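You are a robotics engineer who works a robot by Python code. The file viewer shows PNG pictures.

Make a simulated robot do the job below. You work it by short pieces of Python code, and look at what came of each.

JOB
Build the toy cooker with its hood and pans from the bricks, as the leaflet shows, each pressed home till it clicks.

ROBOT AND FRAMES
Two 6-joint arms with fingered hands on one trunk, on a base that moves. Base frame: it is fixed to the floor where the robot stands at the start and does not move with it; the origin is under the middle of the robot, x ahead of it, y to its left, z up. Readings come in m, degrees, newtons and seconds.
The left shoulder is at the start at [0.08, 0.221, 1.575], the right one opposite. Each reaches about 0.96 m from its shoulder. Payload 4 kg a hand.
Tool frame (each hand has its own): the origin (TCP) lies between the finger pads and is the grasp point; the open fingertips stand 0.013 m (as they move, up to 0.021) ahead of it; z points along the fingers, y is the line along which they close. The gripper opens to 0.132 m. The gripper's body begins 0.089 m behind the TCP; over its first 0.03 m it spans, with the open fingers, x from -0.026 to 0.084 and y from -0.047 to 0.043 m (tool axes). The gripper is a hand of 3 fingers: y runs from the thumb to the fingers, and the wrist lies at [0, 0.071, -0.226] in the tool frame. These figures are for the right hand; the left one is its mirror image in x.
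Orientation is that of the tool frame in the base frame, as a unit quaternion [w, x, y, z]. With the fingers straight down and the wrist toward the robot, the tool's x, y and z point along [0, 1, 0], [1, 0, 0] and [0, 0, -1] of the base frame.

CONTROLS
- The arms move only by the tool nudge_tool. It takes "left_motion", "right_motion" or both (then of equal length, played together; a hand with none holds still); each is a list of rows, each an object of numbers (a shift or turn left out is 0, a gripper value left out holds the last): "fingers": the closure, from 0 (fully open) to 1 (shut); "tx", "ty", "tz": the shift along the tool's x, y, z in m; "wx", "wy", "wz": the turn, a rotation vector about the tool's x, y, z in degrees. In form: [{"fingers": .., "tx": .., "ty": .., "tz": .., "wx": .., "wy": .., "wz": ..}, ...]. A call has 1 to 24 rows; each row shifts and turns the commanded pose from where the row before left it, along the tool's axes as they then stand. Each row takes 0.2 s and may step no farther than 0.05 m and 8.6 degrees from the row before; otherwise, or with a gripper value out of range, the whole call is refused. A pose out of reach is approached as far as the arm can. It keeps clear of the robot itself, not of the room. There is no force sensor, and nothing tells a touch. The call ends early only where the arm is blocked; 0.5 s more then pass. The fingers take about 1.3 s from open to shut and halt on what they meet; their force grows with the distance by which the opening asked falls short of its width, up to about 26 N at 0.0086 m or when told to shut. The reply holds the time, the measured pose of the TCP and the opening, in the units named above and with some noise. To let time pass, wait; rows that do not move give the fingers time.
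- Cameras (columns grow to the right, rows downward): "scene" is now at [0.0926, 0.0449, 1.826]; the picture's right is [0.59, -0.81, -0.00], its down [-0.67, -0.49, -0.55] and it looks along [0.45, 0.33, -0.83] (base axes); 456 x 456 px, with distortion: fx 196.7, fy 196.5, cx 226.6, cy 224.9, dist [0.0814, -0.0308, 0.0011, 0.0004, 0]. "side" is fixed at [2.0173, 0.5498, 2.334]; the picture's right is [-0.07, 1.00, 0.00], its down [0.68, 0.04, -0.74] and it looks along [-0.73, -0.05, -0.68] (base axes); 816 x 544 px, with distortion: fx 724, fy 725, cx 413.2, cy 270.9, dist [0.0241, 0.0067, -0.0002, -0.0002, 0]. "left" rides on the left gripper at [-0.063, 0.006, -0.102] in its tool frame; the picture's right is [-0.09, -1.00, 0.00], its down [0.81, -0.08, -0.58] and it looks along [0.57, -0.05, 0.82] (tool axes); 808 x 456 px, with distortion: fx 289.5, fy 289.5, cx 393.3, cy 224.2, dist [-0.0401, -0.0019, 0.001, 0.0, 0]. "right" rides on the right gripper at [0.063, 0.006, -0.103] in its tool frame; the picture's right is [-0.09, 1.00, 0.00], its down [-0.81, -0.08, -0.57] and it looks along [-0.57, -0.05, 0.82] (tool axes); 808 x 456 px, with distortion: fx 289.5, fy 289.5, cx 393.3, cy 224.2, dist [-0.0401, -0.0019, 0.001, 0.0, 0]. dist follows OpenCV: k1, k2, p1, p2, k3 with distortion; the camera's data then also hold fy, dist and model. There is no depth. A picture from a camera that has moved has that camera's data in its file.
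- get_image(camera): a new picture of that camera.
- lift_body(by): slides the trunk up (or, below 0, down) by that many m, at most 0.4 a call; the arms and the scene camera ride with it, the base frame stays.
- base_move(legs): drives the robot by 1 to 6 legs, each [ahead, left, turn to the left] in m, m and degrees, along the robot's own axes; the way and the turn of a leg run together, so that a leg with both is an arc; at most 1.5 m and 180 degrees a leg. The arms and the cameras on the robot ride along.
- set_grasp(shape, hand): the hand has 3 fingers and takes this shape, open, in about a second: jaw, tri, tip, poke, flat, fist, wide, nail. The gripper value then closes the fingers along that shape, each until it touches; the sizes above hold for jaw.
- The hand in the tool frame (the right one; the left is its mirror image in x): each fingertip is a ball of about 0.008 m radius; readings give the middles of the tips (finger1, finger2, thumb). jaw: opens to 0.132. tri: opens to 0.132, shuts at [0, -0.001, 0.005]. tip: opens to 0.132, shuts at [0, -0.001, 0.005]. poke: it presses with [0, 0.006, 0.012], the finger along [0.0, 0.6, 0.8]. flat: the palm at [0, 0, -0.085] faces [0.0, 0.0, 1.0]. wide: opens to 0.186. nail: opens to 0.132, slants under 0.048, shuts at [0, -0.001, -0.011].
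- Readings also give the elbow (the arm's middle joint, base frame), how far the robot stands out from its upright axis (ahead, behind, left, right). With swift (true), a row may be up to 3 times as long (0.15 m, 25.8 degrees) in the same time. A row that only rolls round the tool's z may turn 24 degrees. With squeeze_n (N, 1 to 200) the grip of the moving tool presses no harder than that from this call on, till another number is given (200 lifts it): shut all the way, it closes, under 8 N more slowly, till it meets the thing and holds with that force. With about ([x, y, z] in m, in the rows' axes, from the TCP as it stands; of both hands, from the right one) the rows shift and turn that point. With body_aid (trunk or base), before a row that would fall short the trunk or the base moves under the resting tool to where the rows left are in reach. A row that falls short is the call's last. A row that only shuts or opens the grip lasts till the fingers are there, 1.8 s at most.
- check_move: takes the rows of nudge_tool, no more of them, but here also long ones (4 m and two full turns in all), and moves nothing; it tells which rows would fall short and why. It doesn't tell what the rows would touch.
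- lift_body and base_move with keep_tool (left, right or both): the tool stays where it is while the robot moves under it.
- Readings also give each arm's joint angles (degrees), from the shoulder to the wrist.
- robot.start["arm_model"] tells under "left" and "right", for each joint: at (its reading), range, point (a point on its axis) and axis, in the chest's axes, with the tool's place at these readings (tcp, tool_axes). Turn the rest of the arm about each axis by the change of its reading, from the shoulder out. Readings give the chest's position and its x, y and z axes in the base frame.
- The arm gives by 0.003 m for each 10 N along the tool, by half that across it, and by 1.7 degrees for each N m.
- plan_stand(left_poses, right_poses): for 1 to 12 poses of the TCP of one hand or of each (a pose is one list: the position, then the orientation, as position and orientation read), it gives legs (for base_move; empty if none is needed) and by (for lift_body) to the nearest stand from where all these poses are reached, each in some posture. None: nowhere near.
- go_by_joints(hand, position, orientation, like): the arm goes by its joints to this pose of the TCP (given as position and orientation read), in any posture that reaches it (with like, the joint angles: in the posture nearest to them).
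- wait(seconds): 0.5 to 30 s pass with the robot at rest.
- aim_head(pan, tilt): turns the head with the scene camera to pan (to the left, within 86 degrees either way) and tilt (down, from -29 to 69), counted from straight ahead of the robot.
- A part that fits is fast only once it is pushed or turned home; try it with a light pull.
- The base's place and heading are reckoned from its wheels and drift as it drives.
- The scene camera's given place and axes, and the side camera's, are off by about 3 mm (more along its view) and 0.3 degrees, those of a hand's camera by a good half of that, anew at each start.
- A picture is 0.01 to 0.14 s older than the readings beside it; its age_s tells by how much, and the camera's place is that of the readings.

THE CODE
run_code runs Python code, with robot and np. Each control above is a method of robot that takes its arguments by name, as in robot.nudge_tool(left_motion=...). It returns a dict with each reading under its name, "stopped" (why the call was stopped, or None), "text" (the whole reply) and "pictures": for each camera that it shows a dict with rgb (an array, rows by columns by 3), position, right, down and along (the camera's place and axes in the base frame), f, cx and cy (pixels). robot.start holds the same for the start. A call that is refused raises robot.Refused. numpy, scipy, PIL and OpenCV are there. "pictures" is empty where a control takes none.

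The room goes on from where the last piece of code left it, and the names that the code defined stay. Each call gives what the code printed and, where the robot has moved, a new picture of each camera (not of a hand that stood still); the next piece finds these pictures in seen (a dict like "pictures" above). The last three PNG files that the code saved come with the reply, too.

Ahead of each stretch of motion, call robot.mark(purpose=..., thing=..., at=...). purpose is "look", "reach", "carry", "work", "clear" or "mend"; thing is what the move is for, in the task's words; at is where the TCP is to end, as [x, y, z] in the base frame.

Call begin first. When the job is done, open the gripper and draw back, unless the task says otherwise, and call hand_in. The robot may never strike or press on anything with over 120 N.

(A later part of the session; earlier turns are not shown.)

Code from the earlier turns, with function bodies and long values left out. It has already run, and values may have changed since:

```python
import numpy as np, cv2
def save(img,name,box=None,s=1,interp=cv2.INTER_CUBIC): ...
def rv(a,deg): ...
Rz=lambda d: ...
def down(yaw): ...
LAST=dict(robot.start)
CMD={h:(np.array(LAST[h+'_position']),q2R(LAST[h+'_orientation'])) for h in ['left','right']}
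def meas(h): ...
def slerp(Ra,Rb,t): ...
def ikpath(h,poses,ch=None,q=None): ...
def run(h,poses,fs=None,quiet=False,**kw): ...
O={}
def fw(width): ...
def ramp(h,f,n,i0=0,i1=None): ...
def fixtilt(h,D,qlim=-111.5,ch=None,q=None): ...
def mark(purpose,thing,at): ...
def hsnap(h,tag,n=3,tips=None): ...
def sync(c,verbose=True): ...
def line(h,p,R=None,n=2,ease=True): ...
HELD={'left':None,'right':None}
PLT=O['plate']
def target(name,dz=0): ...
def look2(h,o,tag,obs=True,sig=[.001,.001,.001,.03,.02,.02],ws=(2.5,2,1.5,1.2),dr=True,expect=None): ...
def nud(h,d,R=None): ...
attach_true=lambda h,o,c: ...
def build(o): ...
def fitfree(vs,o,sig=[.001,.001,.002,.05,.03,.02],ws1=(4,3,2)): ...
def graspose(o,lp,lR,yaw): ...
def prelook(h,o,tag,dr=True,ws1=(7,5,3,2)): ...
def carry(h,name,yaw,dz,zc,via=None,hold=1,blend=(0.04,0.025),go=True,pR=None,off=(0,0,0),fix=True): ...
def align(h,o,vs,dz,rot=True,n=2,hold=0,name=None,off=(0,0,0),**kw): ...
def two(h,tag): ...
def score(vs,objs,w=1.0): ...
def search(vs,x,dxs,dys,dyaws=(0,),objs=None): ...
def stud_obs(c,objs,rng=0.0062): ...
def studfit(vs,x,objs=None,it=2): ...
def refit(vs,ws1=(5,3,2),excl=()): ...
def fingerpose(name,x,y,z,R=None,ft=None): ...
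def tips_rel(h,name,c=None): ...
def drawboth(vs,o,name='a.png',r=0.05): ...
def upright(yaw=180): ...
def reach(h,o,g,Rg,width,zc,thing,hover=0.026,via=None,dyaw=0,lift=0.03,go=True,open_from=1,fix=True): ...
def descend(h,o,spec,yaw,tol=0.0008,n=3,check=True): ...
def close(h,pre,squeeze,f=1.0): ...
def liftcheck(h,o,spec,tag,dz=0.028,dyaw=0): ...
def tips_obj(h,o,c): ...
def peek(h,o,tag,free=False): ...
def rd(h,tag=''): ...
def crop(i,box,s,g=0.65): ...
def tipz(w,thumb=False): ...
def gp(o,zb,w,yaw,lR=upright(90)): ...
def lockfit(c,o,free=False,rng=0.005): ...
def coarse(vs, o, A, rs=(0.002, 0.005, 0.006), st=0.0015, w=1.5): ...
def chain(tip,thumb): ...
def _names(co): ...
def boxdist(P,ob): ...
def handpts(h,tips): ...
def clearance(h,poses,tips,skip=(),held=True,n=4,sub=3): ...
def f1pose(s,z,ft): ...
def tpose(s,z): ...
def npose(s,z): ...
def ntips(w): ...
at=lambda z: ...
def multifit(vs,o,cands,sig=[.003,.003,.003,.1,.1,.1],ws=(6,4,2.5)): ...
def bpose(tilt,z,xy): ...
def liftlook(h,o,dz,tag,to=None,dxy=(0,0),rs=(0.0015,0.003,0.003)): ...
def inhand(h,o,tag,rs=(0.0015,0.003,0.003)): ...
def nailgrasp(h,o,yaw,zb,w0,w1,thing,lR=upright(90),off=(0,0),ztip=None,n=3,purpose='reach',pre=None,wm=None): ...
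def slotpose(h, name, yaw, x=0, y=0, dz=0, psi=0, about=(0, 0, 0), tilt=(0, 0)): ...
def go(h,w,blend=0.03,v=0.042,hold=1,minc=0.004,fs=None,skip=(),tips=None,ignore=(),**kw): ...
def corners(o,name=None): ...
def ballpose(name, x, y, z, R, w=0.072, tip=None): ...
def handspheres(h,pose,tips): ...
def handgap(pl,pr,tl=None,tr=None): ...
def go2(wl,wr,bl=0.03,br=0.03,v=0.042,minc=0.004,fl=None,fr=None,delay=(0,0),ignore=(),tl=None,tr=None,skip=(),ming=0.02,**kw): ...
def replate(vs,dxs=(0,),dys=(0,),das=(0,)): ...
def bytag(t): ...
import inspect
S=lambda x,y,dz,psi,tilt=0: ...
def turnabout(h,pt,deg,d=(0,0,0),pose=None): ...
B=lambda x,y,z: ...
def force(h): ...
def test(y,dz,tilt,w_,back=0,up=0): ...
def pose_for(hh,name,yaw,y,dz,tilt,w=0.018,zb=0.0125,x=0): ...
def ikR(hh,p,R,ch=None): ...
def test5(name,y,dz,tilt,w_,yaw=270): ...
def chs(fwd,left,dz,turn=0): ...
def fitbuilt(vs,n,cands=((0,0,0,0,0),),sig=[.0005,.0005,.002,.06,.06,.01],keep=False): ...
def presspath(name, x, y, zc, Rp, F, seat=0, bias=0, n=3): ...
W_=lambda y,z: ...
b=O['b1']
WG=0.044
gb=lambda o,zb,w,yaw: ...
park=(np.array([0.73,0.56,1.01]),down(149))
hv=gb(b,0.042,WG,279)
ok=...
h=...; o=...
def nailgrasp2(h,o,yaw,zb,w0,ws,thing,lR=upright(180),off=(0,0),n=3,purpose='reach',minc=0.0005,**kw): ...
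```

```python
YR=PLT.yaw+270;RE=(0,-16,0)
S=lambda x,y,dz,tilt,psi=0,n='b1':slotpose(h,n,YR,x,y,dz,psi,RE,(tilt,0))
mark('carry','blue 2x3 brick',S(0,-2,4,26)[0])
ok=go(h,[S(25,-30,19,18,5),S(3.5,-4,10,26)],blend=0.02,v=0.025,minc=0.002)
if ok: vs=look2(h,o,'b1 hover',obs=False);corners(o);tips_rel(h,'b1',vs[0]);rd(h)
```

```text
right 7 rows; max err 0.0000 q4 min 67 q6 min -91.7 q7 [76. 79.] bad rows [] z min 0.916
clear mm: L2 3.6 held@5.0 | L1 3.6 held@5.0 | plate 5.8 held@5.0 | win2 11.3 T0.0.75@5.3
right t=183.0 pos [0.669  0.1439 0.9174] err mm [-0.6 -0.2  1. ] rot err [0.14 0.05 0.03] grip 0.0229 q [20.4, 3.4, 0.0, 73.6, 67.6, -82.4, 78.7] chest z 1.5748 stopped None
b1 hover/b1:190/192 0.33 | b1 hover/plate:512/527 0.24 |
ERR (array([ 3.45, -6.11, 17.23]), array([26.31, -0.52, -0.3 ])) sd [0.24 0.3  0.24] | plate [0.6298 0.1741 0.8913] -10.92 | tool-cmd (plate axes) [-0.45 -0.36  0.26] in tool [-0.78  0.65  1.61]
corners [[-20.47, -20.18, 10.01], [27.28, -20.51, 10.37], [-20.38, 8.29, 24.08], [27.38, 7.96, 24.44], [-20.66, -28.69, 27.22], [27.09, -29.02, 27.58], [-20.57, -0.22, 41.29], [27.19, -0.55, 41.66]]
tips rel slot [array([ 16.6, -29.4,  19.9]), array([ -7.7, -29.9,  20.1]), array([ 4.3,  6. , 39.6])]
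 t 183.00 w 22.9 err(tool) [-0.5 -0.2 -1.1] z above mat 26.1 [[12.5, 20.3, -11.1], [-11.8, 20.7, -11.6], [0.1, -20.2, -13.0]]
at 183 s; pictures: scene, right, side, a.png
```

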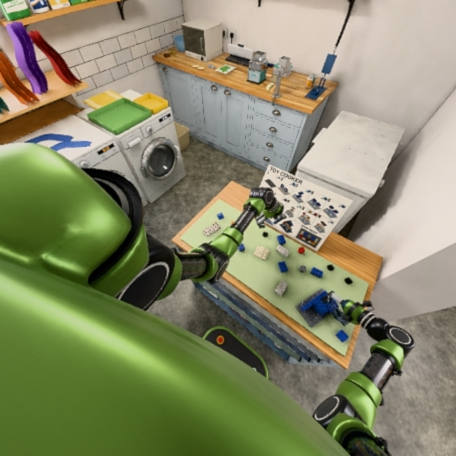

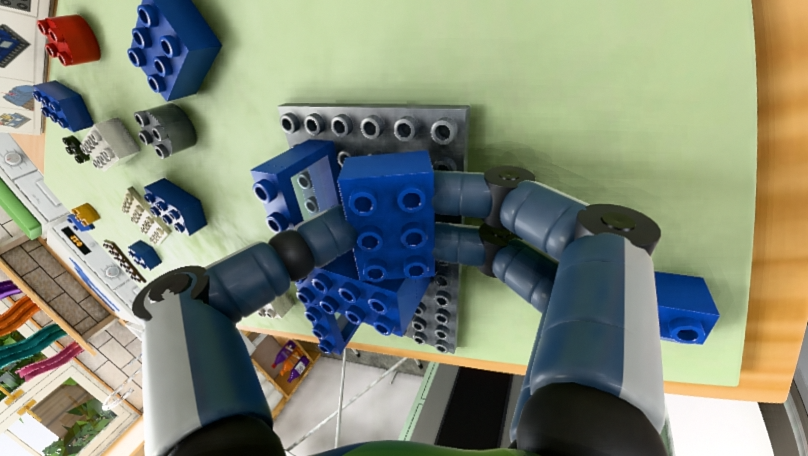

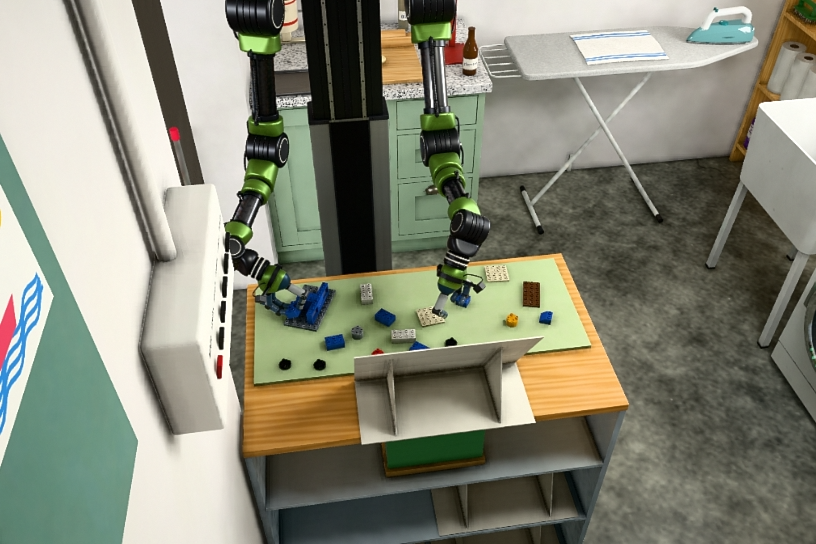

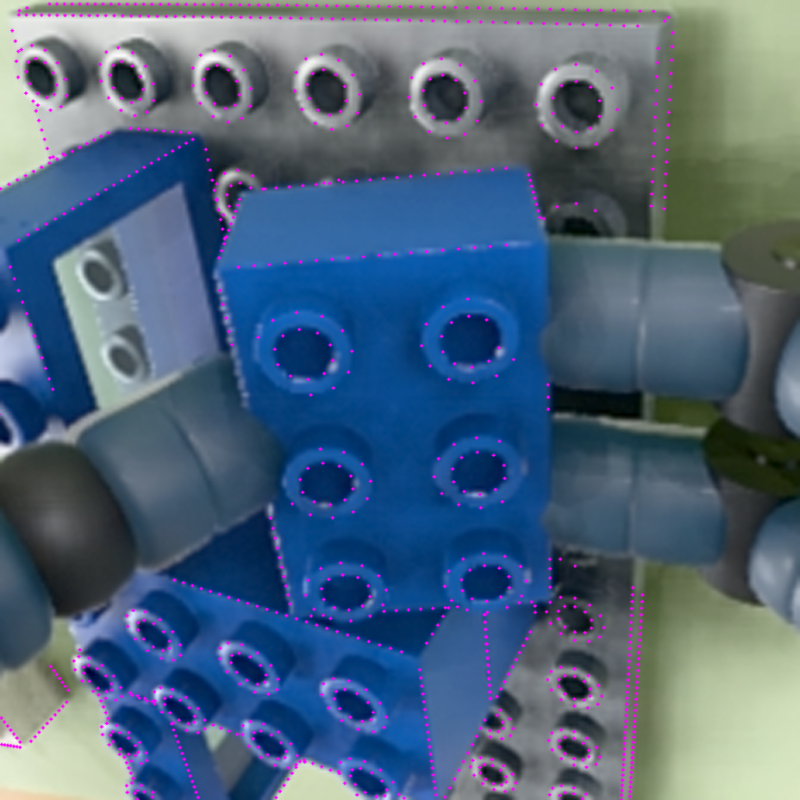

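```python
attach_true(h,o,vs[0]);sync(vs[0])
pl=[S(1.2,-2,7,26),S(0.1,-0.8,5,26),S(0.1,-0.6,3.8,26)]
clearance(h,pl,LAST[h+'_fingertips'])
p_,R_=pl[-1]
for w_,up,bk in((0.030,1.5,0),(0.036,3.5,0),(0.040,5,0.5),(0.044,9,1)):
    clearance(h,[(p_+PLT.R@np.array([0,-bk,up])/1000,R_)],ntips(w_),held=False)
mark('carry','blue 2x3 brick',pl[-1][0]);run(h,pl);vs=look2(h,o,'b1 low',obs=False);corners(o);tips_rel(h,'b1',vs[0]);rd(h)
```

```text
true-cmd mm [-0.51 -0.27  0.26] deg [ 0.17  0.08 -0.06] | true-meas [ 0.05 -0.06 -0.77]
clear mm: plate -0.4 held@2.0 | L1 0.2 held@1.0 | L2 0.2 held@1.0 | win2 5.1 T0.0.75@2.0
clear mm: plate 1.7 f0.0.00@0.0 | win2 3.0 T0.0.75@0.0 | L1 9.5 f0.0.00@0.0 | L2 10.2 f0.0.00@0.0
clear mm: plate 2.4 f0.0.00@0.0 | win2 3.6 T0.0.75@0.0 | mat 11.0 f0.0.75@0.0 | L1 11.5 f0.0.00@0.0
clear mm: plate 3.1 f0.0.00@0.0 | win2 3.2 T0.0.25@0.0 | mat 11.7 f0.0.75@0.0 | L1 13.3 f0.0.00@0.0
clear mm: win2 3.7 T0.0.00@0.0 | plate 5.9 f0.0.00@0.0 | mat 14.5 f0.0.75@0.0 | L1 14.9 f0.0.00@0.0
right t=183.8 pos [0.6671 0.1489 0.9112] err mm [0.6 0.6 1. ] rot err [-0.12 -0.11  0.13] grip 0.0229 q [19.6, 3.7, 0.0, 72.2, 67.3, -81.8, 78.3] chest z 1.5748 stopped None
b1 low/b1:190/191 0.34 | b1 low/plate:518/531 0.22 |
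ERR (array([ 0.48, -1.76, 10.52]), array([25.83, -0.24,  0.12])) sd [0.23 0.29 0.23] | plate [0.63   0.1739 0.8913] -10.89 | tool-cmd (plate axes) [ 0.58  0.37 -0.24] in tool [-0.8   0.65  1.67]
corners [[-23.35, -16.07, 3.49], [24.41, -16.03, 3.7], [-23.44, 12.51, 17.33], [24.32, 12.56, 17.54], [-23.42, -24.44, 20.77], [24.34, -24.39, 20.98], [-23.51, 4.15, 34.61], [24.25, 4.2, 34.82]]
tips rel slot [array([ 13.9, -24.9,  13.3]), array([-10.4, -25.7,  13.7]), array([ 1.4, 10.5, 32.9])]
 t 183.80 w 22.9 err(tool) [ 0.5 -1.1 -0.6] z above mat 19.9 [[12.5, 20.3, -11.1], [-11.8, 20.7, -11.6], [0.1, -20.2, -13.0]]
at 184 s; pictures: scene, right, side, a.png
```

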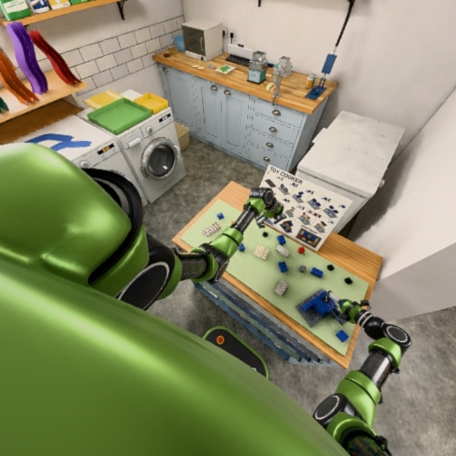

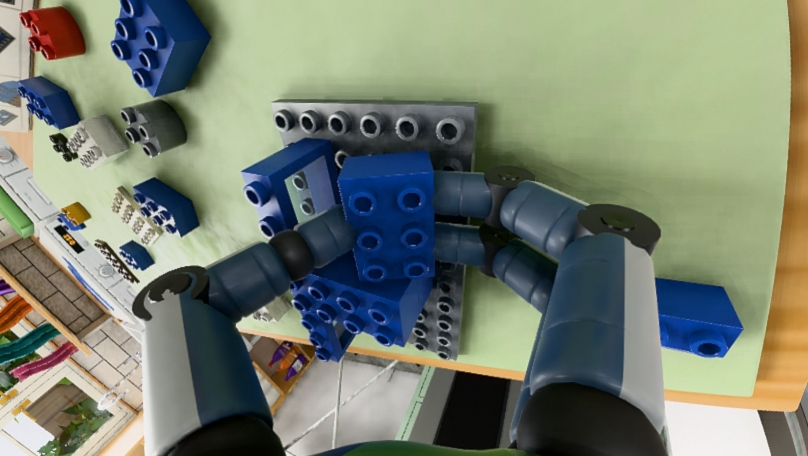

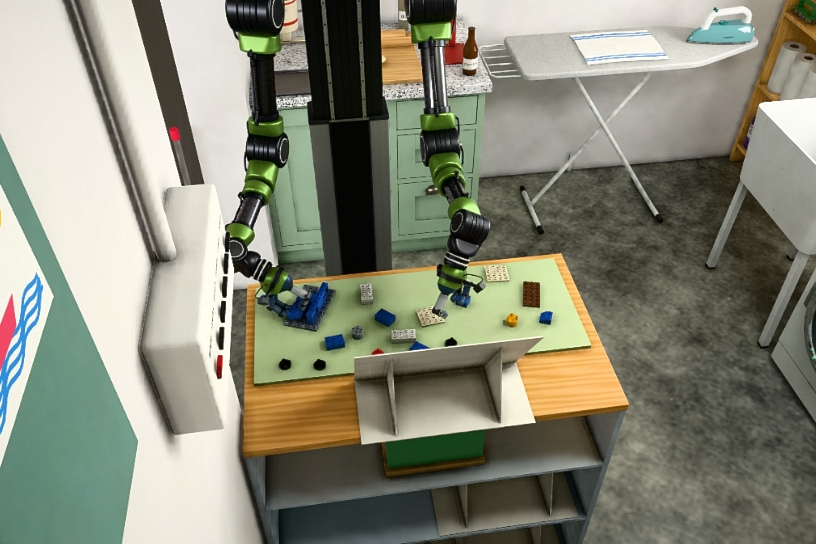

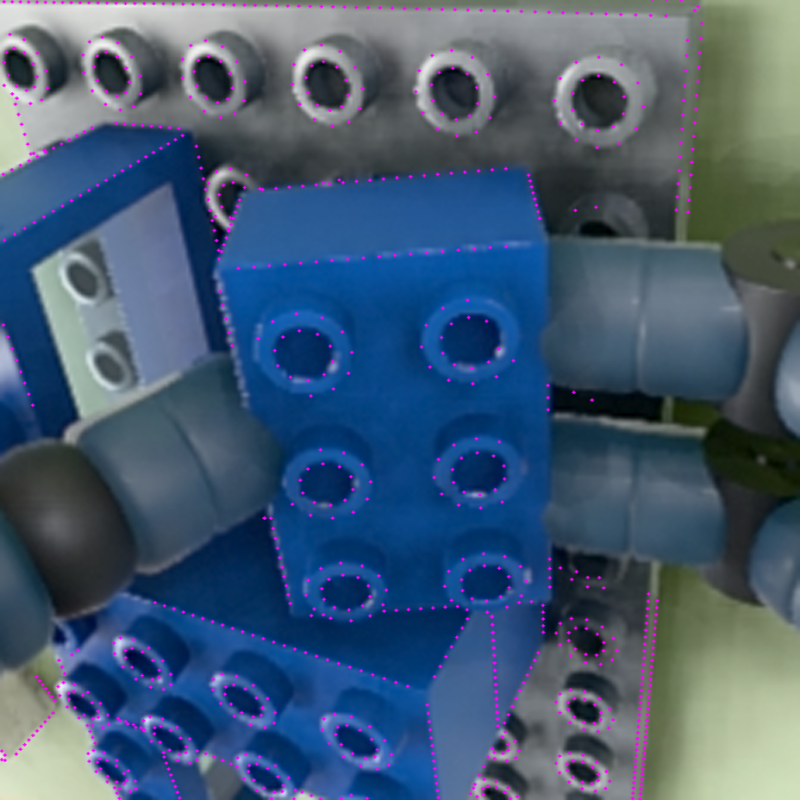

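```python
attach_true(h,o,vs[0]);sync(vs[0])
pl=[nud(h,(-0.5,-0.2,-0.3)),nud(h,(-0.5,-0.2,0.7)),nud(h,(-0.5,-0.2,2.5)),nud(h,(-0.5,-0.6,4.5))]
mark('clear','blue 2x3 brick',pl[-1][0]);run(h,pl,[None,fw(0.029),fw(0.035),fw(0.040)]);rd(h)
HELD[h]=None;o.state='loose'
def landed(h,o,tag,obs=False,dys=(0,-3,3),dxs=(0,),tilts=(0,),dzs=(3.5,),dr=True,name=None):
    name=name or o.name;vs=two(h,tag) if obs else [hsnap(h,tag)]
    p,R=target(name);o.p=p+[0,0,0.0035];o.R=R;o.parent=None;st=o.state;o.state='loose';replate(vs);p,R=target(name)
    c_=[(p+PLT.R@np.array([dx,dy,dz+o.ny*8*abs(np.sin(np.radians(t)))])/1000,PLT.R@rv([1,0,0],t+1e-9)@PLT.R.T@R) for dx in dxs for dy in dys for t in tilts for dz in dzs]
    sc=multifit(vs,o,c_,sig=[.003,.003,.002,.1,.06,.1],ws=(5,3,2));fitfree(vs,o,sig=[.001,.001,.001,.05,.03,.03],ws1=(2,));print('score %.2f'%score(vs,[o]));corners(o,name)
    if dr: drawboth(vs,o)
    return vs
vs=landed(h,o,'b1 landed',tilts=(0,8,20));tips_rel(h,'b1',vs[0])
```

```text
true-cmd mm [ 0.64  0.25 -0.24] deg [-0.14 -0.    0.18] | true-meas [ 0.05 -0.34 -1.23]
right t=185.4 pos [0.6658 0.1473 0.9149] err mm [-0.7 -0.8  0.4] rot err [ 0.02 -0.11 -0.04] grip 0.0388 q [19.6, 3.2, 0.0, 73.7, 67.2, -82.2, 79.1] chest z 1.5749 stopped None
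 t 185.40 w 38.8 err(tool) [-0.6  0.6 -0.8] z above mat 23.6 [[12.4, 27.7, -11.5], [-12.2, 28.1, -10.7], [0.5, -28.9, -11.9]]
search plate 0.67 [0.6297 0.1731 0.8913] -11.1
plate [0.6298 0.1732 0.8913] -11.1 score 0.68
b1 landed/b1:135/239 0.43 |
b1 landed/b1:124/239 0.43 |
ERR b1 (array([ 1.39, -2.99,  9.43]), array([18.83, -2.54, -1.82])) sd [0.36 0.31 0.31] plate [0.6298 0.1732 0.8913] -11.1
score 0.52
corners [[-22.84, -17.09, 3.38], [24.85, -18.93, 5.21], [-22.07, 12.95, 13.65], [25.62, 11.12, 15.48], [-23.77, -23.27, 21.54], [23.92, -25.11, 23.36], [-23.01, 6.77, 31.8], [24.68, 4.94, 33.63]]
tips rel slot [array([ 12.7, -31.3,  15. ]), array([-11.9, -31.6,  14.2]), array([ 0.4, 19.2, 40.3])]
at 185 s; pictures: scene, right, side, a.png
```

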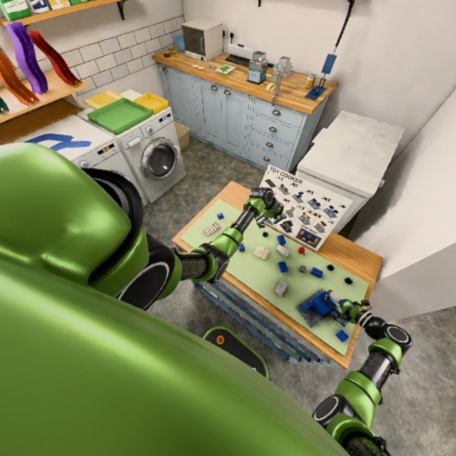

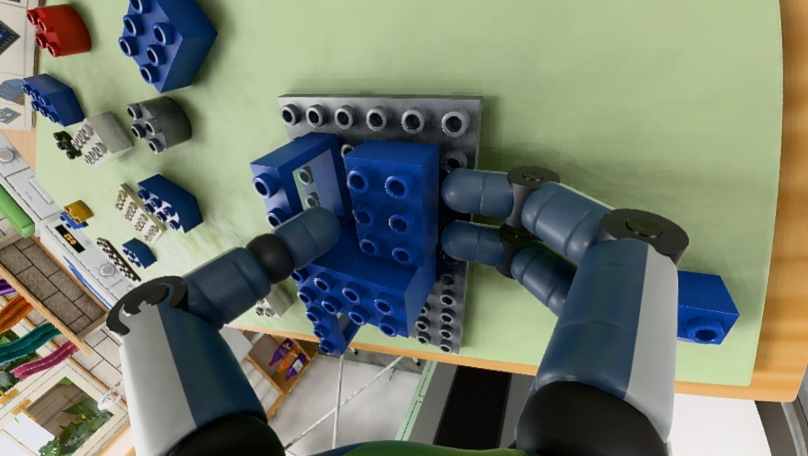

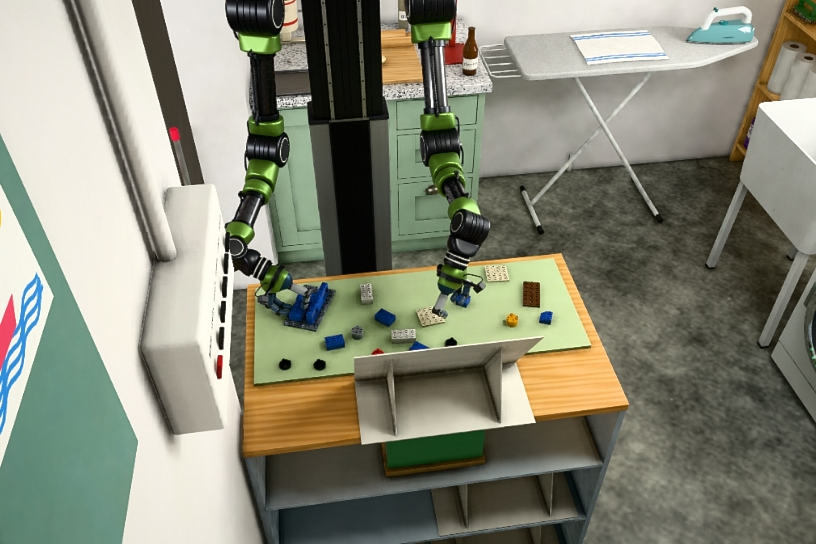

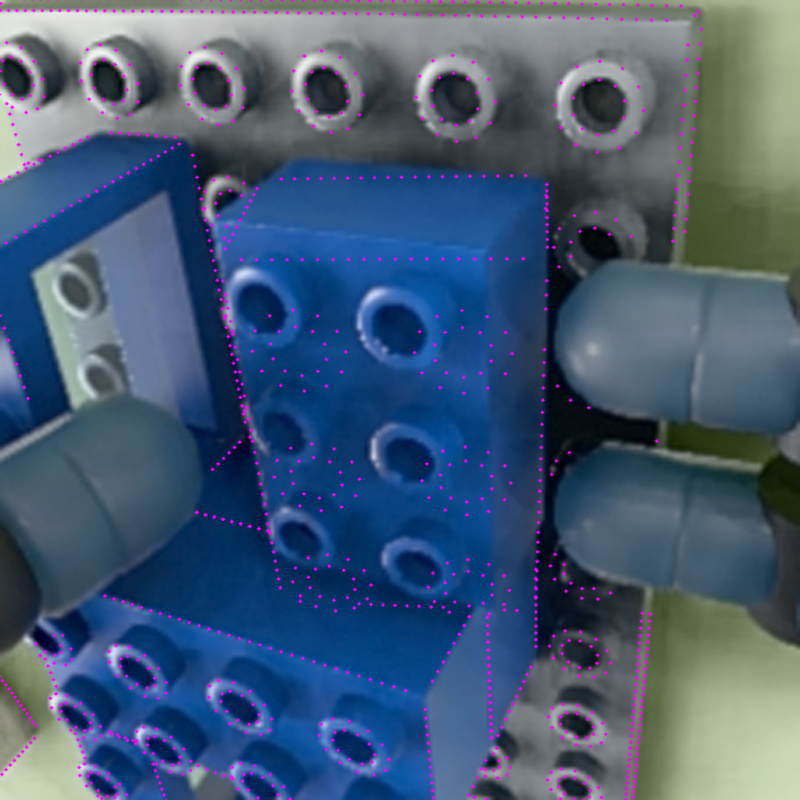

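```python
def refind(vs,o,dxs=(0,3,6,9),dys=(-3,0,3),yaws=(-6,0,6),tilts=(0,),dzs=(4,),name=None,dr=True):
    p,R=target(name or o.name)
    c_=[(p+PLT.R@np.array([dx,dy,dz+o.ny*8*abs(np.sin(np.radians(t)))])/1000,Rz(a+1e-9)@PLT.R@rv([1,0,0],t+1e-9)@PLT.R.T@R) for dx in dxs for dy in dys for t in tilts for dz in dzs for a in yaws]
    multifit(vs,o,c_,sig=[.003,.003,.001,.04,.04,.1],ws=(5,3,2));fitfree(vs,o,sig=[.001,.001,.001,.05,.03,.03],ws1=(2,));print('score %.2f'%score(vs,[o]));corners(o,name)
    if dr: drawboth(vs,o)
refind(vs,o)
```

```text
b1 landed/b1:257/265 0.20 |
b1 landed/b1:251/265 0.20 |
ERR b1 (array([-0.07, -2.44,  3.87]), array([ 0.61,  0.2 , -0.24])) sd [0.22 0.27 0.25] plate [0.6298 0.1732 0.8913] -11.1
score 0.49
corners [[-24.01, -18.22, 3.79], [23.75, -18.42, 3.62], [-23.88, 13.54, 4.13], [23.88, 13.34, 3.96], [-23.95, -18.42, 22.99], [23.81, -18.63, 22.82], [-23.81, 13.33, 23.33], [23.95, 13.13, 23.16]]
at 185 s; pictures: a.png
```

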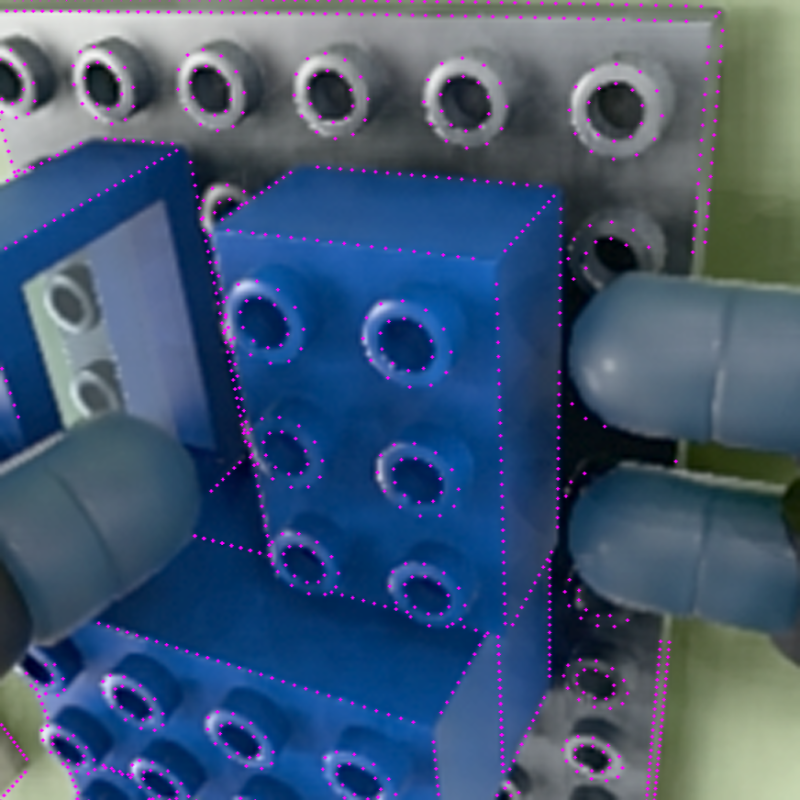

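```python
sync(vs[0]);o.state='loose'
pl=[nud(h,(0,0.7,0.3)),nud(h,(0,1.6,0.6))]
mark('work','blue 2x3 brick',pl[-1][0]);run(h,pl,[fw(0.0365),fw(0.035)]);rd(h)
vs=[hsnap(h,'b1 push1')];replate(vs);refind(vs,o,dxs=(0,),dys=(-2.4,-1.2,0,1.2),yaws=(0,),dzs=(3.5,));tips_rel(h,'b1',vs[0])
```

```text
true-cmd mm [-0.85  0.27  0.08] deg [-0.01 -0.09 -0.06] | true-meas [-0.1   1.04 -0.35]
right t=186.3 pos [0.6666 0.1498 0.9159] err mm [ 0.6 -0.1  0.8] rot err [ 0.03 -0.02  0.02] grip 0.0348 q [19.4, 3.2, 0.0, 73.7, 67.2, -82.0, 79.2] chest z 1.5749 stopped None
 t 186.30 w 34.8 err(tool) [ 0.6 -0.3 -0.7] z above mat 24.6 [[12.5, 25.0, -11.3], [-11.7, 25.2, -11.4], [0.4, -26.0, -11.6]]
search plate 0.72 [0.6297 0.1731 0.8913] -11.1
plate [0.6298 0.1733 0.8913] -11.07 score 0.72
b1 push1/b1:240/248 0.23 |
b1 push1/b1:238/247 0.23 |
ERR b1 (array([-0.16, -2.34,  3.76]), array([ 0.65,  0.24, -0.25])) sd [0.22 0.33 0.27] plate [0.6298 0.1733 0.8913] -11.07
score 0.59
corners [[-24.11, -18.12, 3.68], [23.65, -18.32, 3.48], [-23.97, 13.64, 4.04], [23.79, 13.43, 3.84], [-24.03, -18.34, 22.88], [23.73, -18.54, 22.68], [-23.89, 13.42, 23.24], [23.87, 13.22, 23.04]]
tips rel slot [array([ 12.8, -27.4,  16.5]), array([-11.4, -27.9,  16.5]), array([ 0.3, 18.1, 39.2])]
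at 186 s; pictures: scene, right, side, a.png
```

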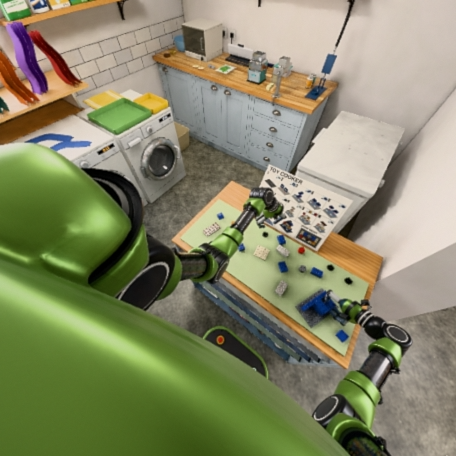

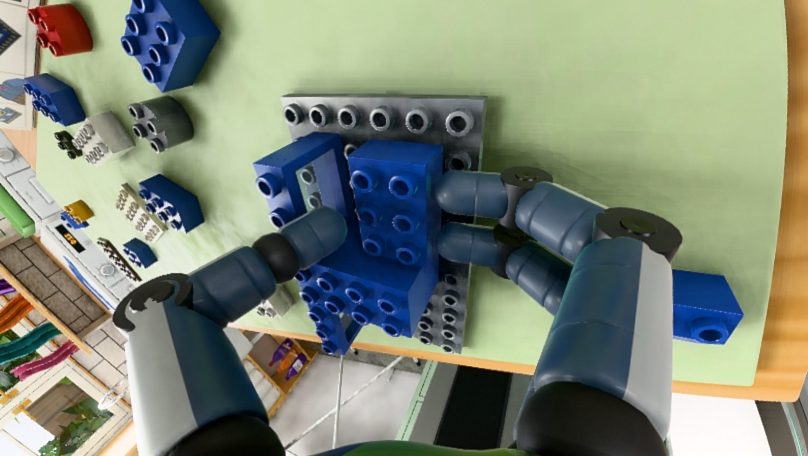

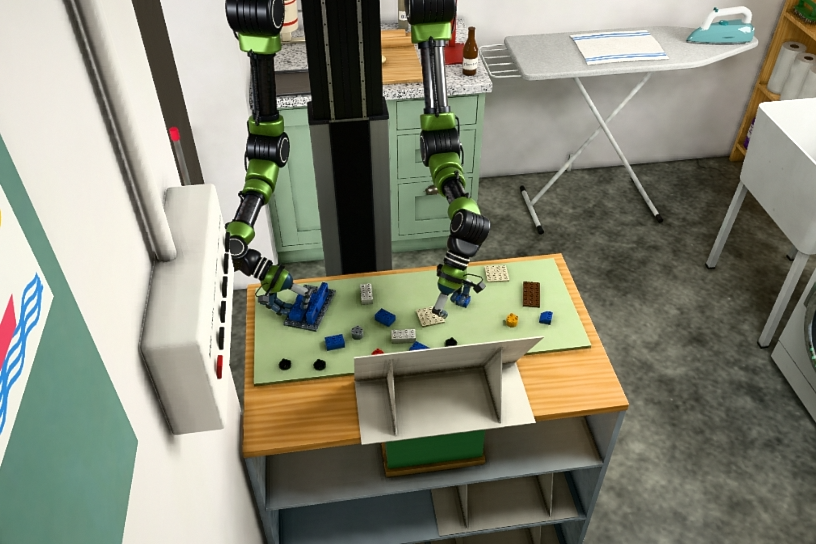

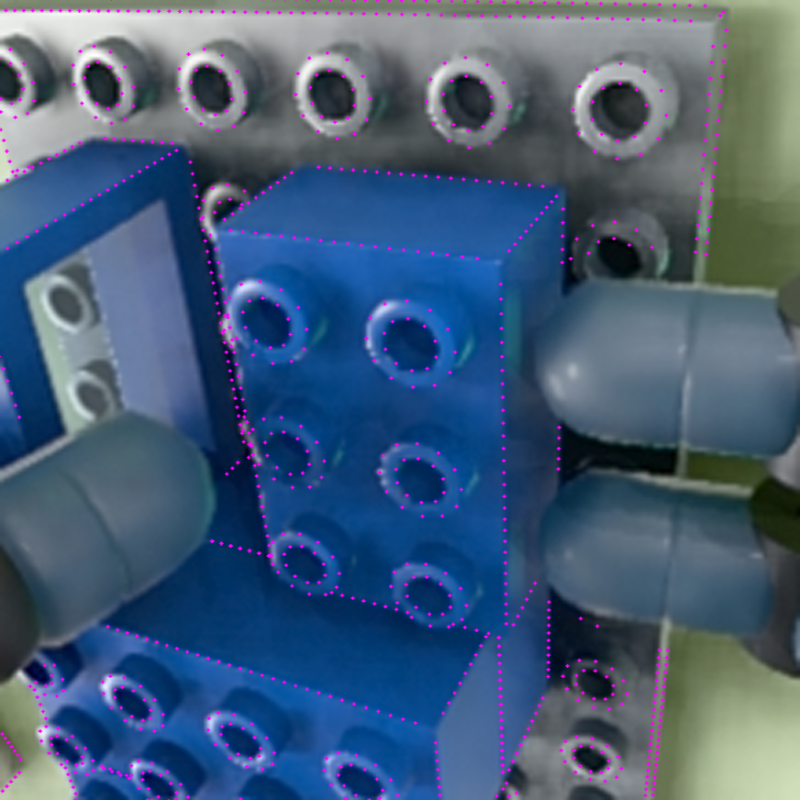

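```python
sync(vs[0])
pl=[nud(h,(0,1.0,0.1)),nud(h,(0,2.1,0.2))]
run(h,pl,[fw(0.0318),None]);rd(h)
vs=[hsnap(h,'b1 push2')];replate(vs);refind(vs,o,dxs=(0,),dys=(-2.4,-1.2,0,1.2),yaws=(0,),dzs=(3.5,));tips_rel(h,'b1',vs[0])
```

```text
true-cmd mm [ 0.01 -0.15 -0.16] deg [-0.    0.01  0.02] | true-meas [-0.58 -0.04 -0.92]
right t=187.1 pos [0.6673 0.1529 0.9149] err mm [ 0.9  1.1 -0.3] rot err [ 0.03 -0.02 -0.  ] grip 0.0309 q [19.1, 3.2, 0.0, 73.8, 67.3, -81.7, 79.4] chest z 1.5749 stopped None
 t 187.10 w 30.9 err(tool) [ 0.7 -1.   0.8] z above mat 23.6 [[12.1, 24.6, -11.3], [-12.1, 23.4, -10.7], [0.4, -24.0, -11.6]]
search plate 0.72 [0.6298 0.1732 0.8913] -11.1
plate [0.6298 0.1733 0.8913] -11.09 score 0.73
b1 push2/b1:225/233 0.26 |
b1 push2/b1:223/233 0.25 |
ERR b1 (array([-0.32,  0.4 ,  3.38]), array([1.69, 0.43, 0.08])) sd [0.23 0.34 0.3 ] plate [0.6298 0.1733 0.8913] -11.09
score 0.61
corners [[-24.18, -15.51, 3.1], [23.58, -15.43, 2.73], [-24.22, 16.24, 4.03], [23.54, 16.31, 3.67], [-24.03, -16.07, 22.29], [23.73, -16.0, 21.93], [-24.07, 15.67, 23.22], [23.69, 15.75, 22.86]]
tips rel slot [array([ 12.2, -24.8,  17. ]), array([-12. , -23.7,  17. ]), array([ 0.2, 18.6, 38.6])]
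at 187 s; pictures: scene, right, side, a.png
```

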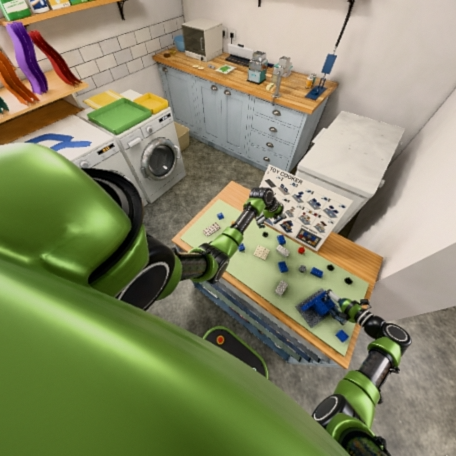

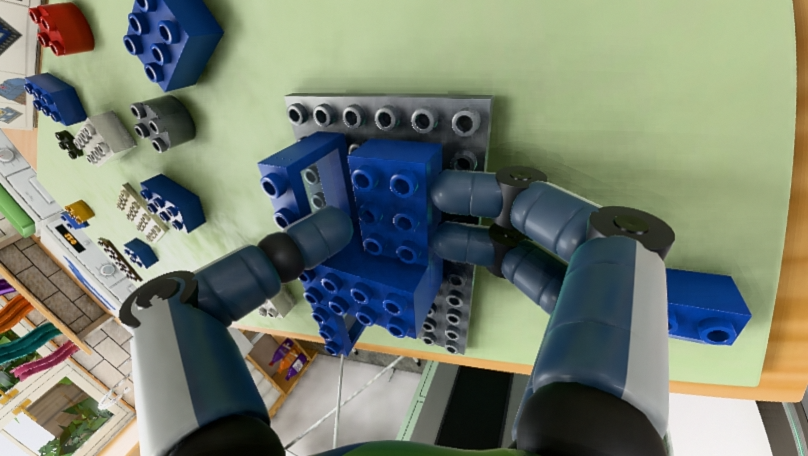

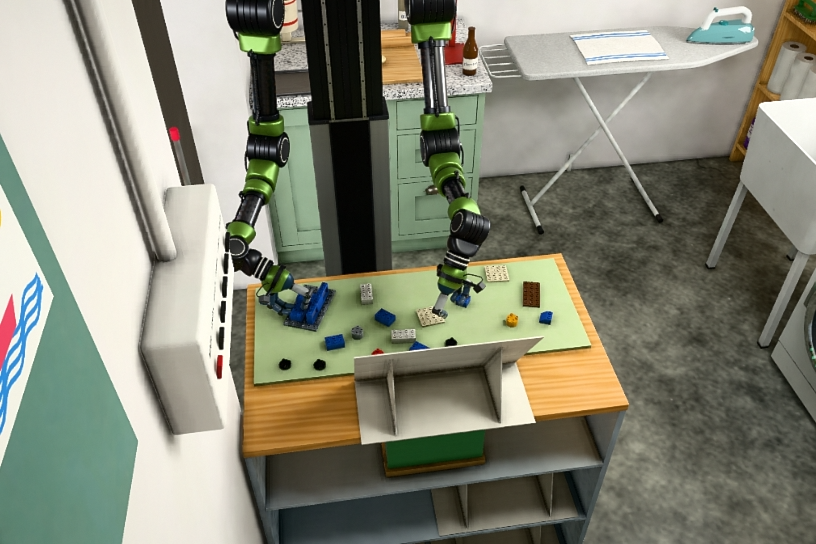

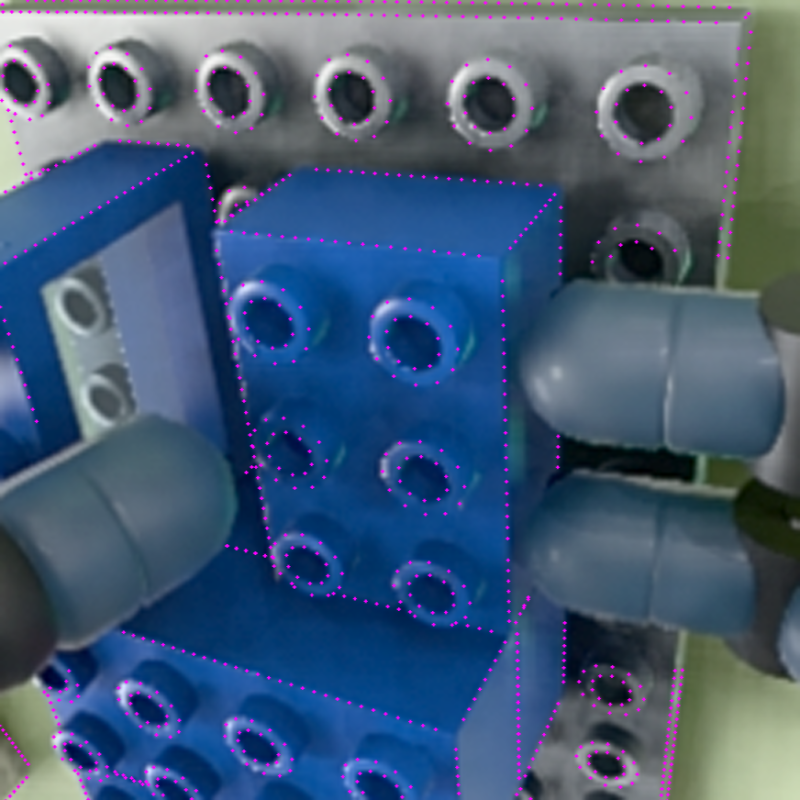

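```python
sync(vs[0]);o.state='built';o.parent=PLT;o.lp=PLT.R.T@(o.p-PLT.p);o.lR=PLT.R.T@o.R
def RT(t,yaw): return PLT.R@rv([1,0,0],t+1e-9)@PLT.R.T@down(yaw)
def checkrows(h,pl,ws,skip=(),lead=1):
    m={}
    for i,q in enumerate(pl):
        for w_ in set(ws[max(i-1,0):i+1+lead]):
            import io,contextlib
            with contextlib.redirect_stdout(io.StringIO()): cl=clearance(h,[q],ntips(w_),skip=skip,held=False)
            for k,v in cl.items():
                if k not in m or v[0]<m[k][0]: m[k]=(v[0],v[1],i,w_)
    print('rows clear:',' | '.join('%s %.1f %s@%d w%.0f'%(k,v[0]*1000,v[1],v[2],v[3]*1000) for k,v in sorted(m.items(),key=lambda a:a[1][0])[:4]),'ik',ikpath(h,pl)[1].max().round(5));return min(v[0] for v in m.values())
def overpress(name,yaw,t0,x=0,y=-1.5,top=27):
    rows=[(-27,24,t0,0.031),(-29,38,t0,0.031),(-28,46,t0-3,0.050),(-20,47,t0-10,0.072),(-10,45,t0-18,0.072),(y-2,top+15,0,0.072),(y,top+13,0,0.072)]
    return [ballpose(name,x,a,z,RT(t,yaw),w_) for a,z,t,w_ in rows],[r[3] for r in rows]
pl,ws_=overpress('b1',PLT.yaw+270,26,x=1)
print([round(np.linalg.norm(a[0]-b[0])*1000) for a,b in zip([CMD[h]]+pl,pl)])
checkrows(h,pl,ws_)
```

```text
true-cmd mm [-0.17  0.24  0.12] deg [-0.  0.  0.] | true-meas [-1.05 -0.83  0.4 ]
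[7, 14, 15, 20, 14, 12, 3]
rows clear: b1 2.6 f0.0.00@0 w31 | L2 4.8 f0.0.00@5 w72 | win2 6.7 T0.0.25@0 w31 | L1 8.8 f0.0.00@0 w31 ik 1e-05
at 187 s; pictures: none, as the robot has not moved
```

```python
def dopress(h,name,pl,ws_,x,y,zc,Rp,F,thing,seat=3.2,up=(4,16,26),obs=False,bias=0,purpose='work'):
    pp=presspath(name,x,y,zc,Rp,F,seat=seat,n=4,bias=bias);first=ballpose(name,x,y,zc+0.5,Rp)
    assert ikpath(h,pl+pp)[1].max()<5e-4
    mark(purpose,thing,pp[-1][0]);run(h,pl+[first]+pp,[fw(w) for w in ws_]+[None]*5,quiet=True);rd(h,'pressed');print('F %.0f'%force(h));tips_rel(h,name,dict(cam=h,**{}) if False else None) if False else None
    pm,Rm=meas(h);print('balls',[(PLT.R.T@(pm+Rm@np.array(t)-target(name)[0])*1000).round(1).tolist() for t in LAST[h+'_fingertips'][:2]])
    back=[presspath(name,x,y,zc-seat,Rp,F*0.45,n=1)[0]]+[ballpose(name,x,y,zc-seat+u,Rp) for u in up]
    mark('clear',thing,back[-1][0]);run(h,back,quiet=True);build(O[name])
    vs=two(h,name+' done') if obs else [hsnap(h,name+' done')];replate(vs);sync(vs[0],False)
    fitbuilt(vs,name,[(0,0,0,0,0),(0,3.2,0,0,0),(0,1.6,5,0,0),(0,1.6,-5,0,0),(0,1.6,0,4,0),(0,1.6,0,-4,0)],sig=[.0002,.0002,.003,.06,.06,.004]);drawboth(vs,O[name]);return vs
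vs=dopress(h,'b1',pl,ws_,1,-1.5,35.5,down(PLT.yaw+270),35,'blue 2x3 brick')
```

```text
pressed t 189.80 w 71.6 err(tool) [ 2.2 -1.3 -7. ] z above mat 38.6 [[11.4, 43.9, 4.7], [-11.9, 44.7, 5.3], [0.4, -45.1, 3.6]]
F 23
balls [[14.6, 3.1, 28.0], [-8.7, 2.3, 27.3]]
search plate 0.79 [0.6298 0.1722 0.8913] -11.5
plate [0.6297 0.1722 0.8913] -11.47 score 0.80
  cand (0, 0, 0, 0, 0) (array([-0.01,  0.01, -0.09]), array([-0.04,  0.24,  0.01])) score 0.51
  cand (0, 3.2, 0, 0, 0) (array([-0.01, -0.02, -0.75]), array([ 0.3 , -1.03, -0.02])) score 0.65
  cand (0, 1.6, 5, 0, 0) (array([-0.03,  0.03, -0.18]), array([ 3.31, -0.67,  0.01])) score 0.34
  cand (0, 1.6, -5, 0, 0) (array([-0.01,  0.06,  0.19]), array([-6.  , -0.82,  0.03])) score 0.51
  cand (0, 1.6, 0, 4, 0) (array([-0.01,  0.01, -0.05]), array([-0.05,  0.31,  0.01])) score 0.51
  cand (0, 1.6, 0, -4, 0) (array([ 0.  , -0.04, -0.41]), array([ 0.21, -1.39, -0.02])) score 0.66
best b1 (array([ 0.  , -0.04, -0.41]), array([ 0.21, -1.39, -0.02]))
at 192 s; pictures: scene, right, side, a.png
```

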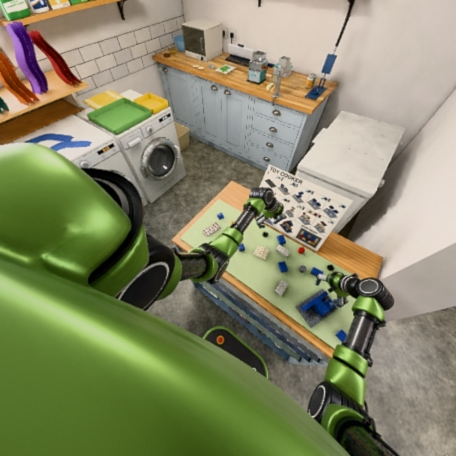

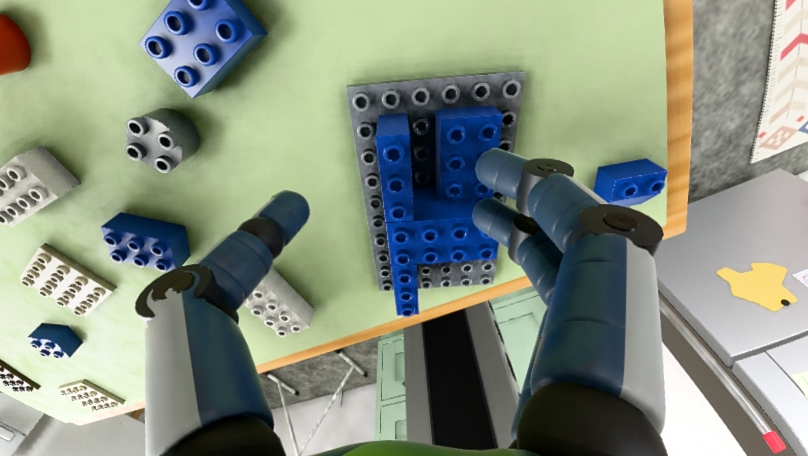

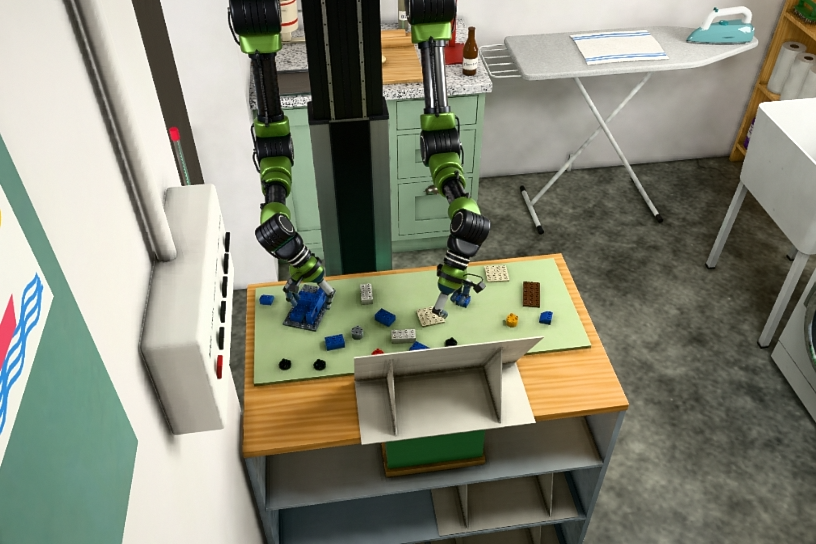

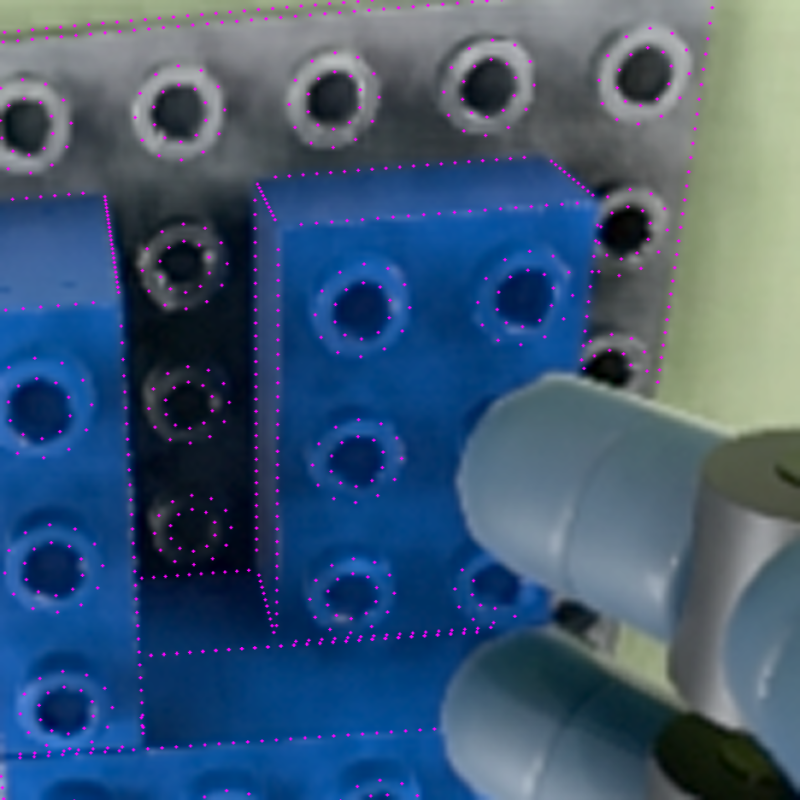

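```python
import types
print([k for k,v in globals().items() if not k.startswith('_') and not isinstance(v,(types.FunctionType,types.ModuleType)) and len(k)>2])
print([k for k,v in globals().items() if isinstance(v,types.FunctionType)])
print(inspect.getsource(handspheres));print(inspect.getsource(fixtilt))
c=hsnap('left','leaf');save(c['rgb'],'a.png',s=2)
```

```text
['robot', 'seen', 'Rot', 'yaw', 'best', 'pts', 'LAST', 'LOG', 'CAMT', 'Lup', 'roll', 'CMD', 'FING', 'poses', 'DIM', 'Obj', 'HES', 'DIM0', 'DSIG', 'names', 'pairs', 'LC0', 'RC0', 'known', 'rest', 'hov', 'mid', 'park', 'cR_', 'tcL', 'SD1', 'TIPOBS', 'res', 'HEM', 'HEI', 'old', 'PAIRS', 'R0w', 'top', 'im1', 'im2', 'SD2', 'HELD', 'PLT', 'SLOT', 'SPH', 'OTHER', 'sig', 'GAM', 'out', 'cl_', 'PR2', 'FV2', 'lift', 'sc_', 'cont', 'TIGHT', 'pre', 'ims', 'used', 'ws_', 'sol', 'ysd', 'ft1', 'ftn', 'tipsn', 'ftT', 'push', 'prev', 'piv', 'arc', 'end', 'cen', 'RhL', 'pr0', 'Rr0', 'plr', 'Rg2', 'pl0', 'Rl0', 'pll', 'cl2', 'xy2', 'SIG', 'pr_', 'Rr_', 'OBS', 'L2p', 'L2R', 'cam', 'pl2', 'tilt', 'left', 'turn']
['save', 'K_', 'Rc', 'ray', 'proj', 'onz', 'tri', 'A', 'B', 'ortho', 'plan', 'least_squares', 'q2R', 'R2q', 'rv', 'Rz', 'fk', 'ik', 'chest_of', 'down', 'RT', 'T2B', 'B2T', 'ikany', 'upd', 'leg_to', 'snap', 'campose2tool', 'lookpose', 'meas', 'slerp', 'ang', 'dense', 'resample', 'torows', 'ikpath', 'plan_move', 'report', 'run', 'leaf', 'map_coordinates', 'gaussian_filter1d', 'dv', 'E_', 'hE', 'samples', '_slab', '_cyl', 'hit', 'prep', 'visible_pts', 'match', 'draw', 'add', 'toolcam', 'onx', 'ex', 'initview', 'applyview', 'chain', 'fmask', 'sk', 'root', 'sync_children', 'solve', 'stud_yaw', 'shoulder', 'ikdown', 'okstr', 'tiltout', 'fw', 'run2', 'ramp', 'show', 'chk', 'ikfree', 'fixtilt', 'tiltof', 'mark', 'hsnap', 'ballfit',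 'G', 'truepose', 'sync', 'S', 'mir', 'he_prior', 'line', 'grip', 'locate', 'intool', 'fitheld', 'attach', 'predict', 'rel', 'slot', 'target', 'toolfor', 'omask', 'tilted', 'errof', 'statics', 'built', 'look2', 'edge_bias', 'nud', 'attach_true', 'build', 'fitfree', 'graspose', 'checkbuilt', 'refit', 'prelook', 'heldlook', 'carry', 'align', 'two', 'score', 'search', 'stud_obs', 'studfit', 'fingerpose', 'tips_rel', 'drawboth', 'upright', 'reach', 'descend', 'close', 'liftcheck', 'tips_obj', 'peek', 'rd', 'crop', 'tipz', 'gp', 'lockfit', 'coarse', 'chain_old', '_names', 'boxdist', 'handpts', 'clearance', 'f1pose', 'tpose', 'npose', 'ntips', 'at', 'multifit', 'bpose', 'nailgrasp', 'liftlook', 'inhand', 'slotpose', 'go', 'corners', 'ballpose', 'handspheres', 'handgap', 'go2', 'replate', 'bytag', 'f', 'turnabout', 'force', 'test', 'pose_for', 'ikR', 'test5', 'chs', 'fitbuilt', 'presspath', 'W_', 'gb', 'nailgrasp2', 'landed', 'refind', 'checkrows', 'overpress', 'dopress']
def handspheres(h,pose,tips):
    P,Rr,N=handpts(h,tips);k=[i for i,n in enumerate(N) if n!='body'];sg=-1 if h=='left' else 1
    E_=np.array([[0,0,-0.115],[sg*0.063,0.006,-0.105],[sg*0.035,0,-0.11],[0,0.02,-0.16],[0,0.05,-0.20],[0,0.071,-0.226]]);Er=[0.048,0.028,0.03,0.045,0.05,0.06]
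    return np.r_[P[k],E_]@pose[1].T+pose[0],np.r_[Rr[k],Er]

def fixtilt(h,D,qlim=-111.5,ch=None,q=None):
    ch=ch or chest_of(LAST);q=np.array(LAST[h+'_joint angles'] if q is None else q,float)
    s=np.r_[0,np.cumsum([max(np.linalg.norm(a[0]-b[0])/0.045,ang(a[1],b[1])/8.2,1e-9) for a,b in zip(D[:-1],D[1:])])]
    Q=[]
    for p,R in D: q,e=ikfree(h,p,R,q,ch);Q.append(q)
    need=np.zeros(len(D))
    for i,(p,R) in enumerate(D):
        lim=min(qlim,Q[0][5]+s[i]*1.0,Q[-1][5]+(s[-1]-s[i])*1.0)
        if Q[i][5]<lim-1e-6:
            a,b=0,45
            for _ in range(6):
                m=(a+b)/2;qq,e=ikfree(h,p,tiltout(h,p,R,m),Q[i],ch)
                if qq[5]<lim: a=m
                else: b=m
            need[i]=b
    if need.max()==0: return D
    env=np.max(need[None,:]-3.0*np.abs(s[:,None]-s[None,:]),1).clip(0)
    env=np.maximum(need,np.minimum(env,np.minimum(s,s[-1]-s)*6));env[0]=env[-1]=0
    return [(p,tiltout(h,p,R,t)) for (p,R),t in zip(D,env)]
at 192 s; pictures: a.png
```

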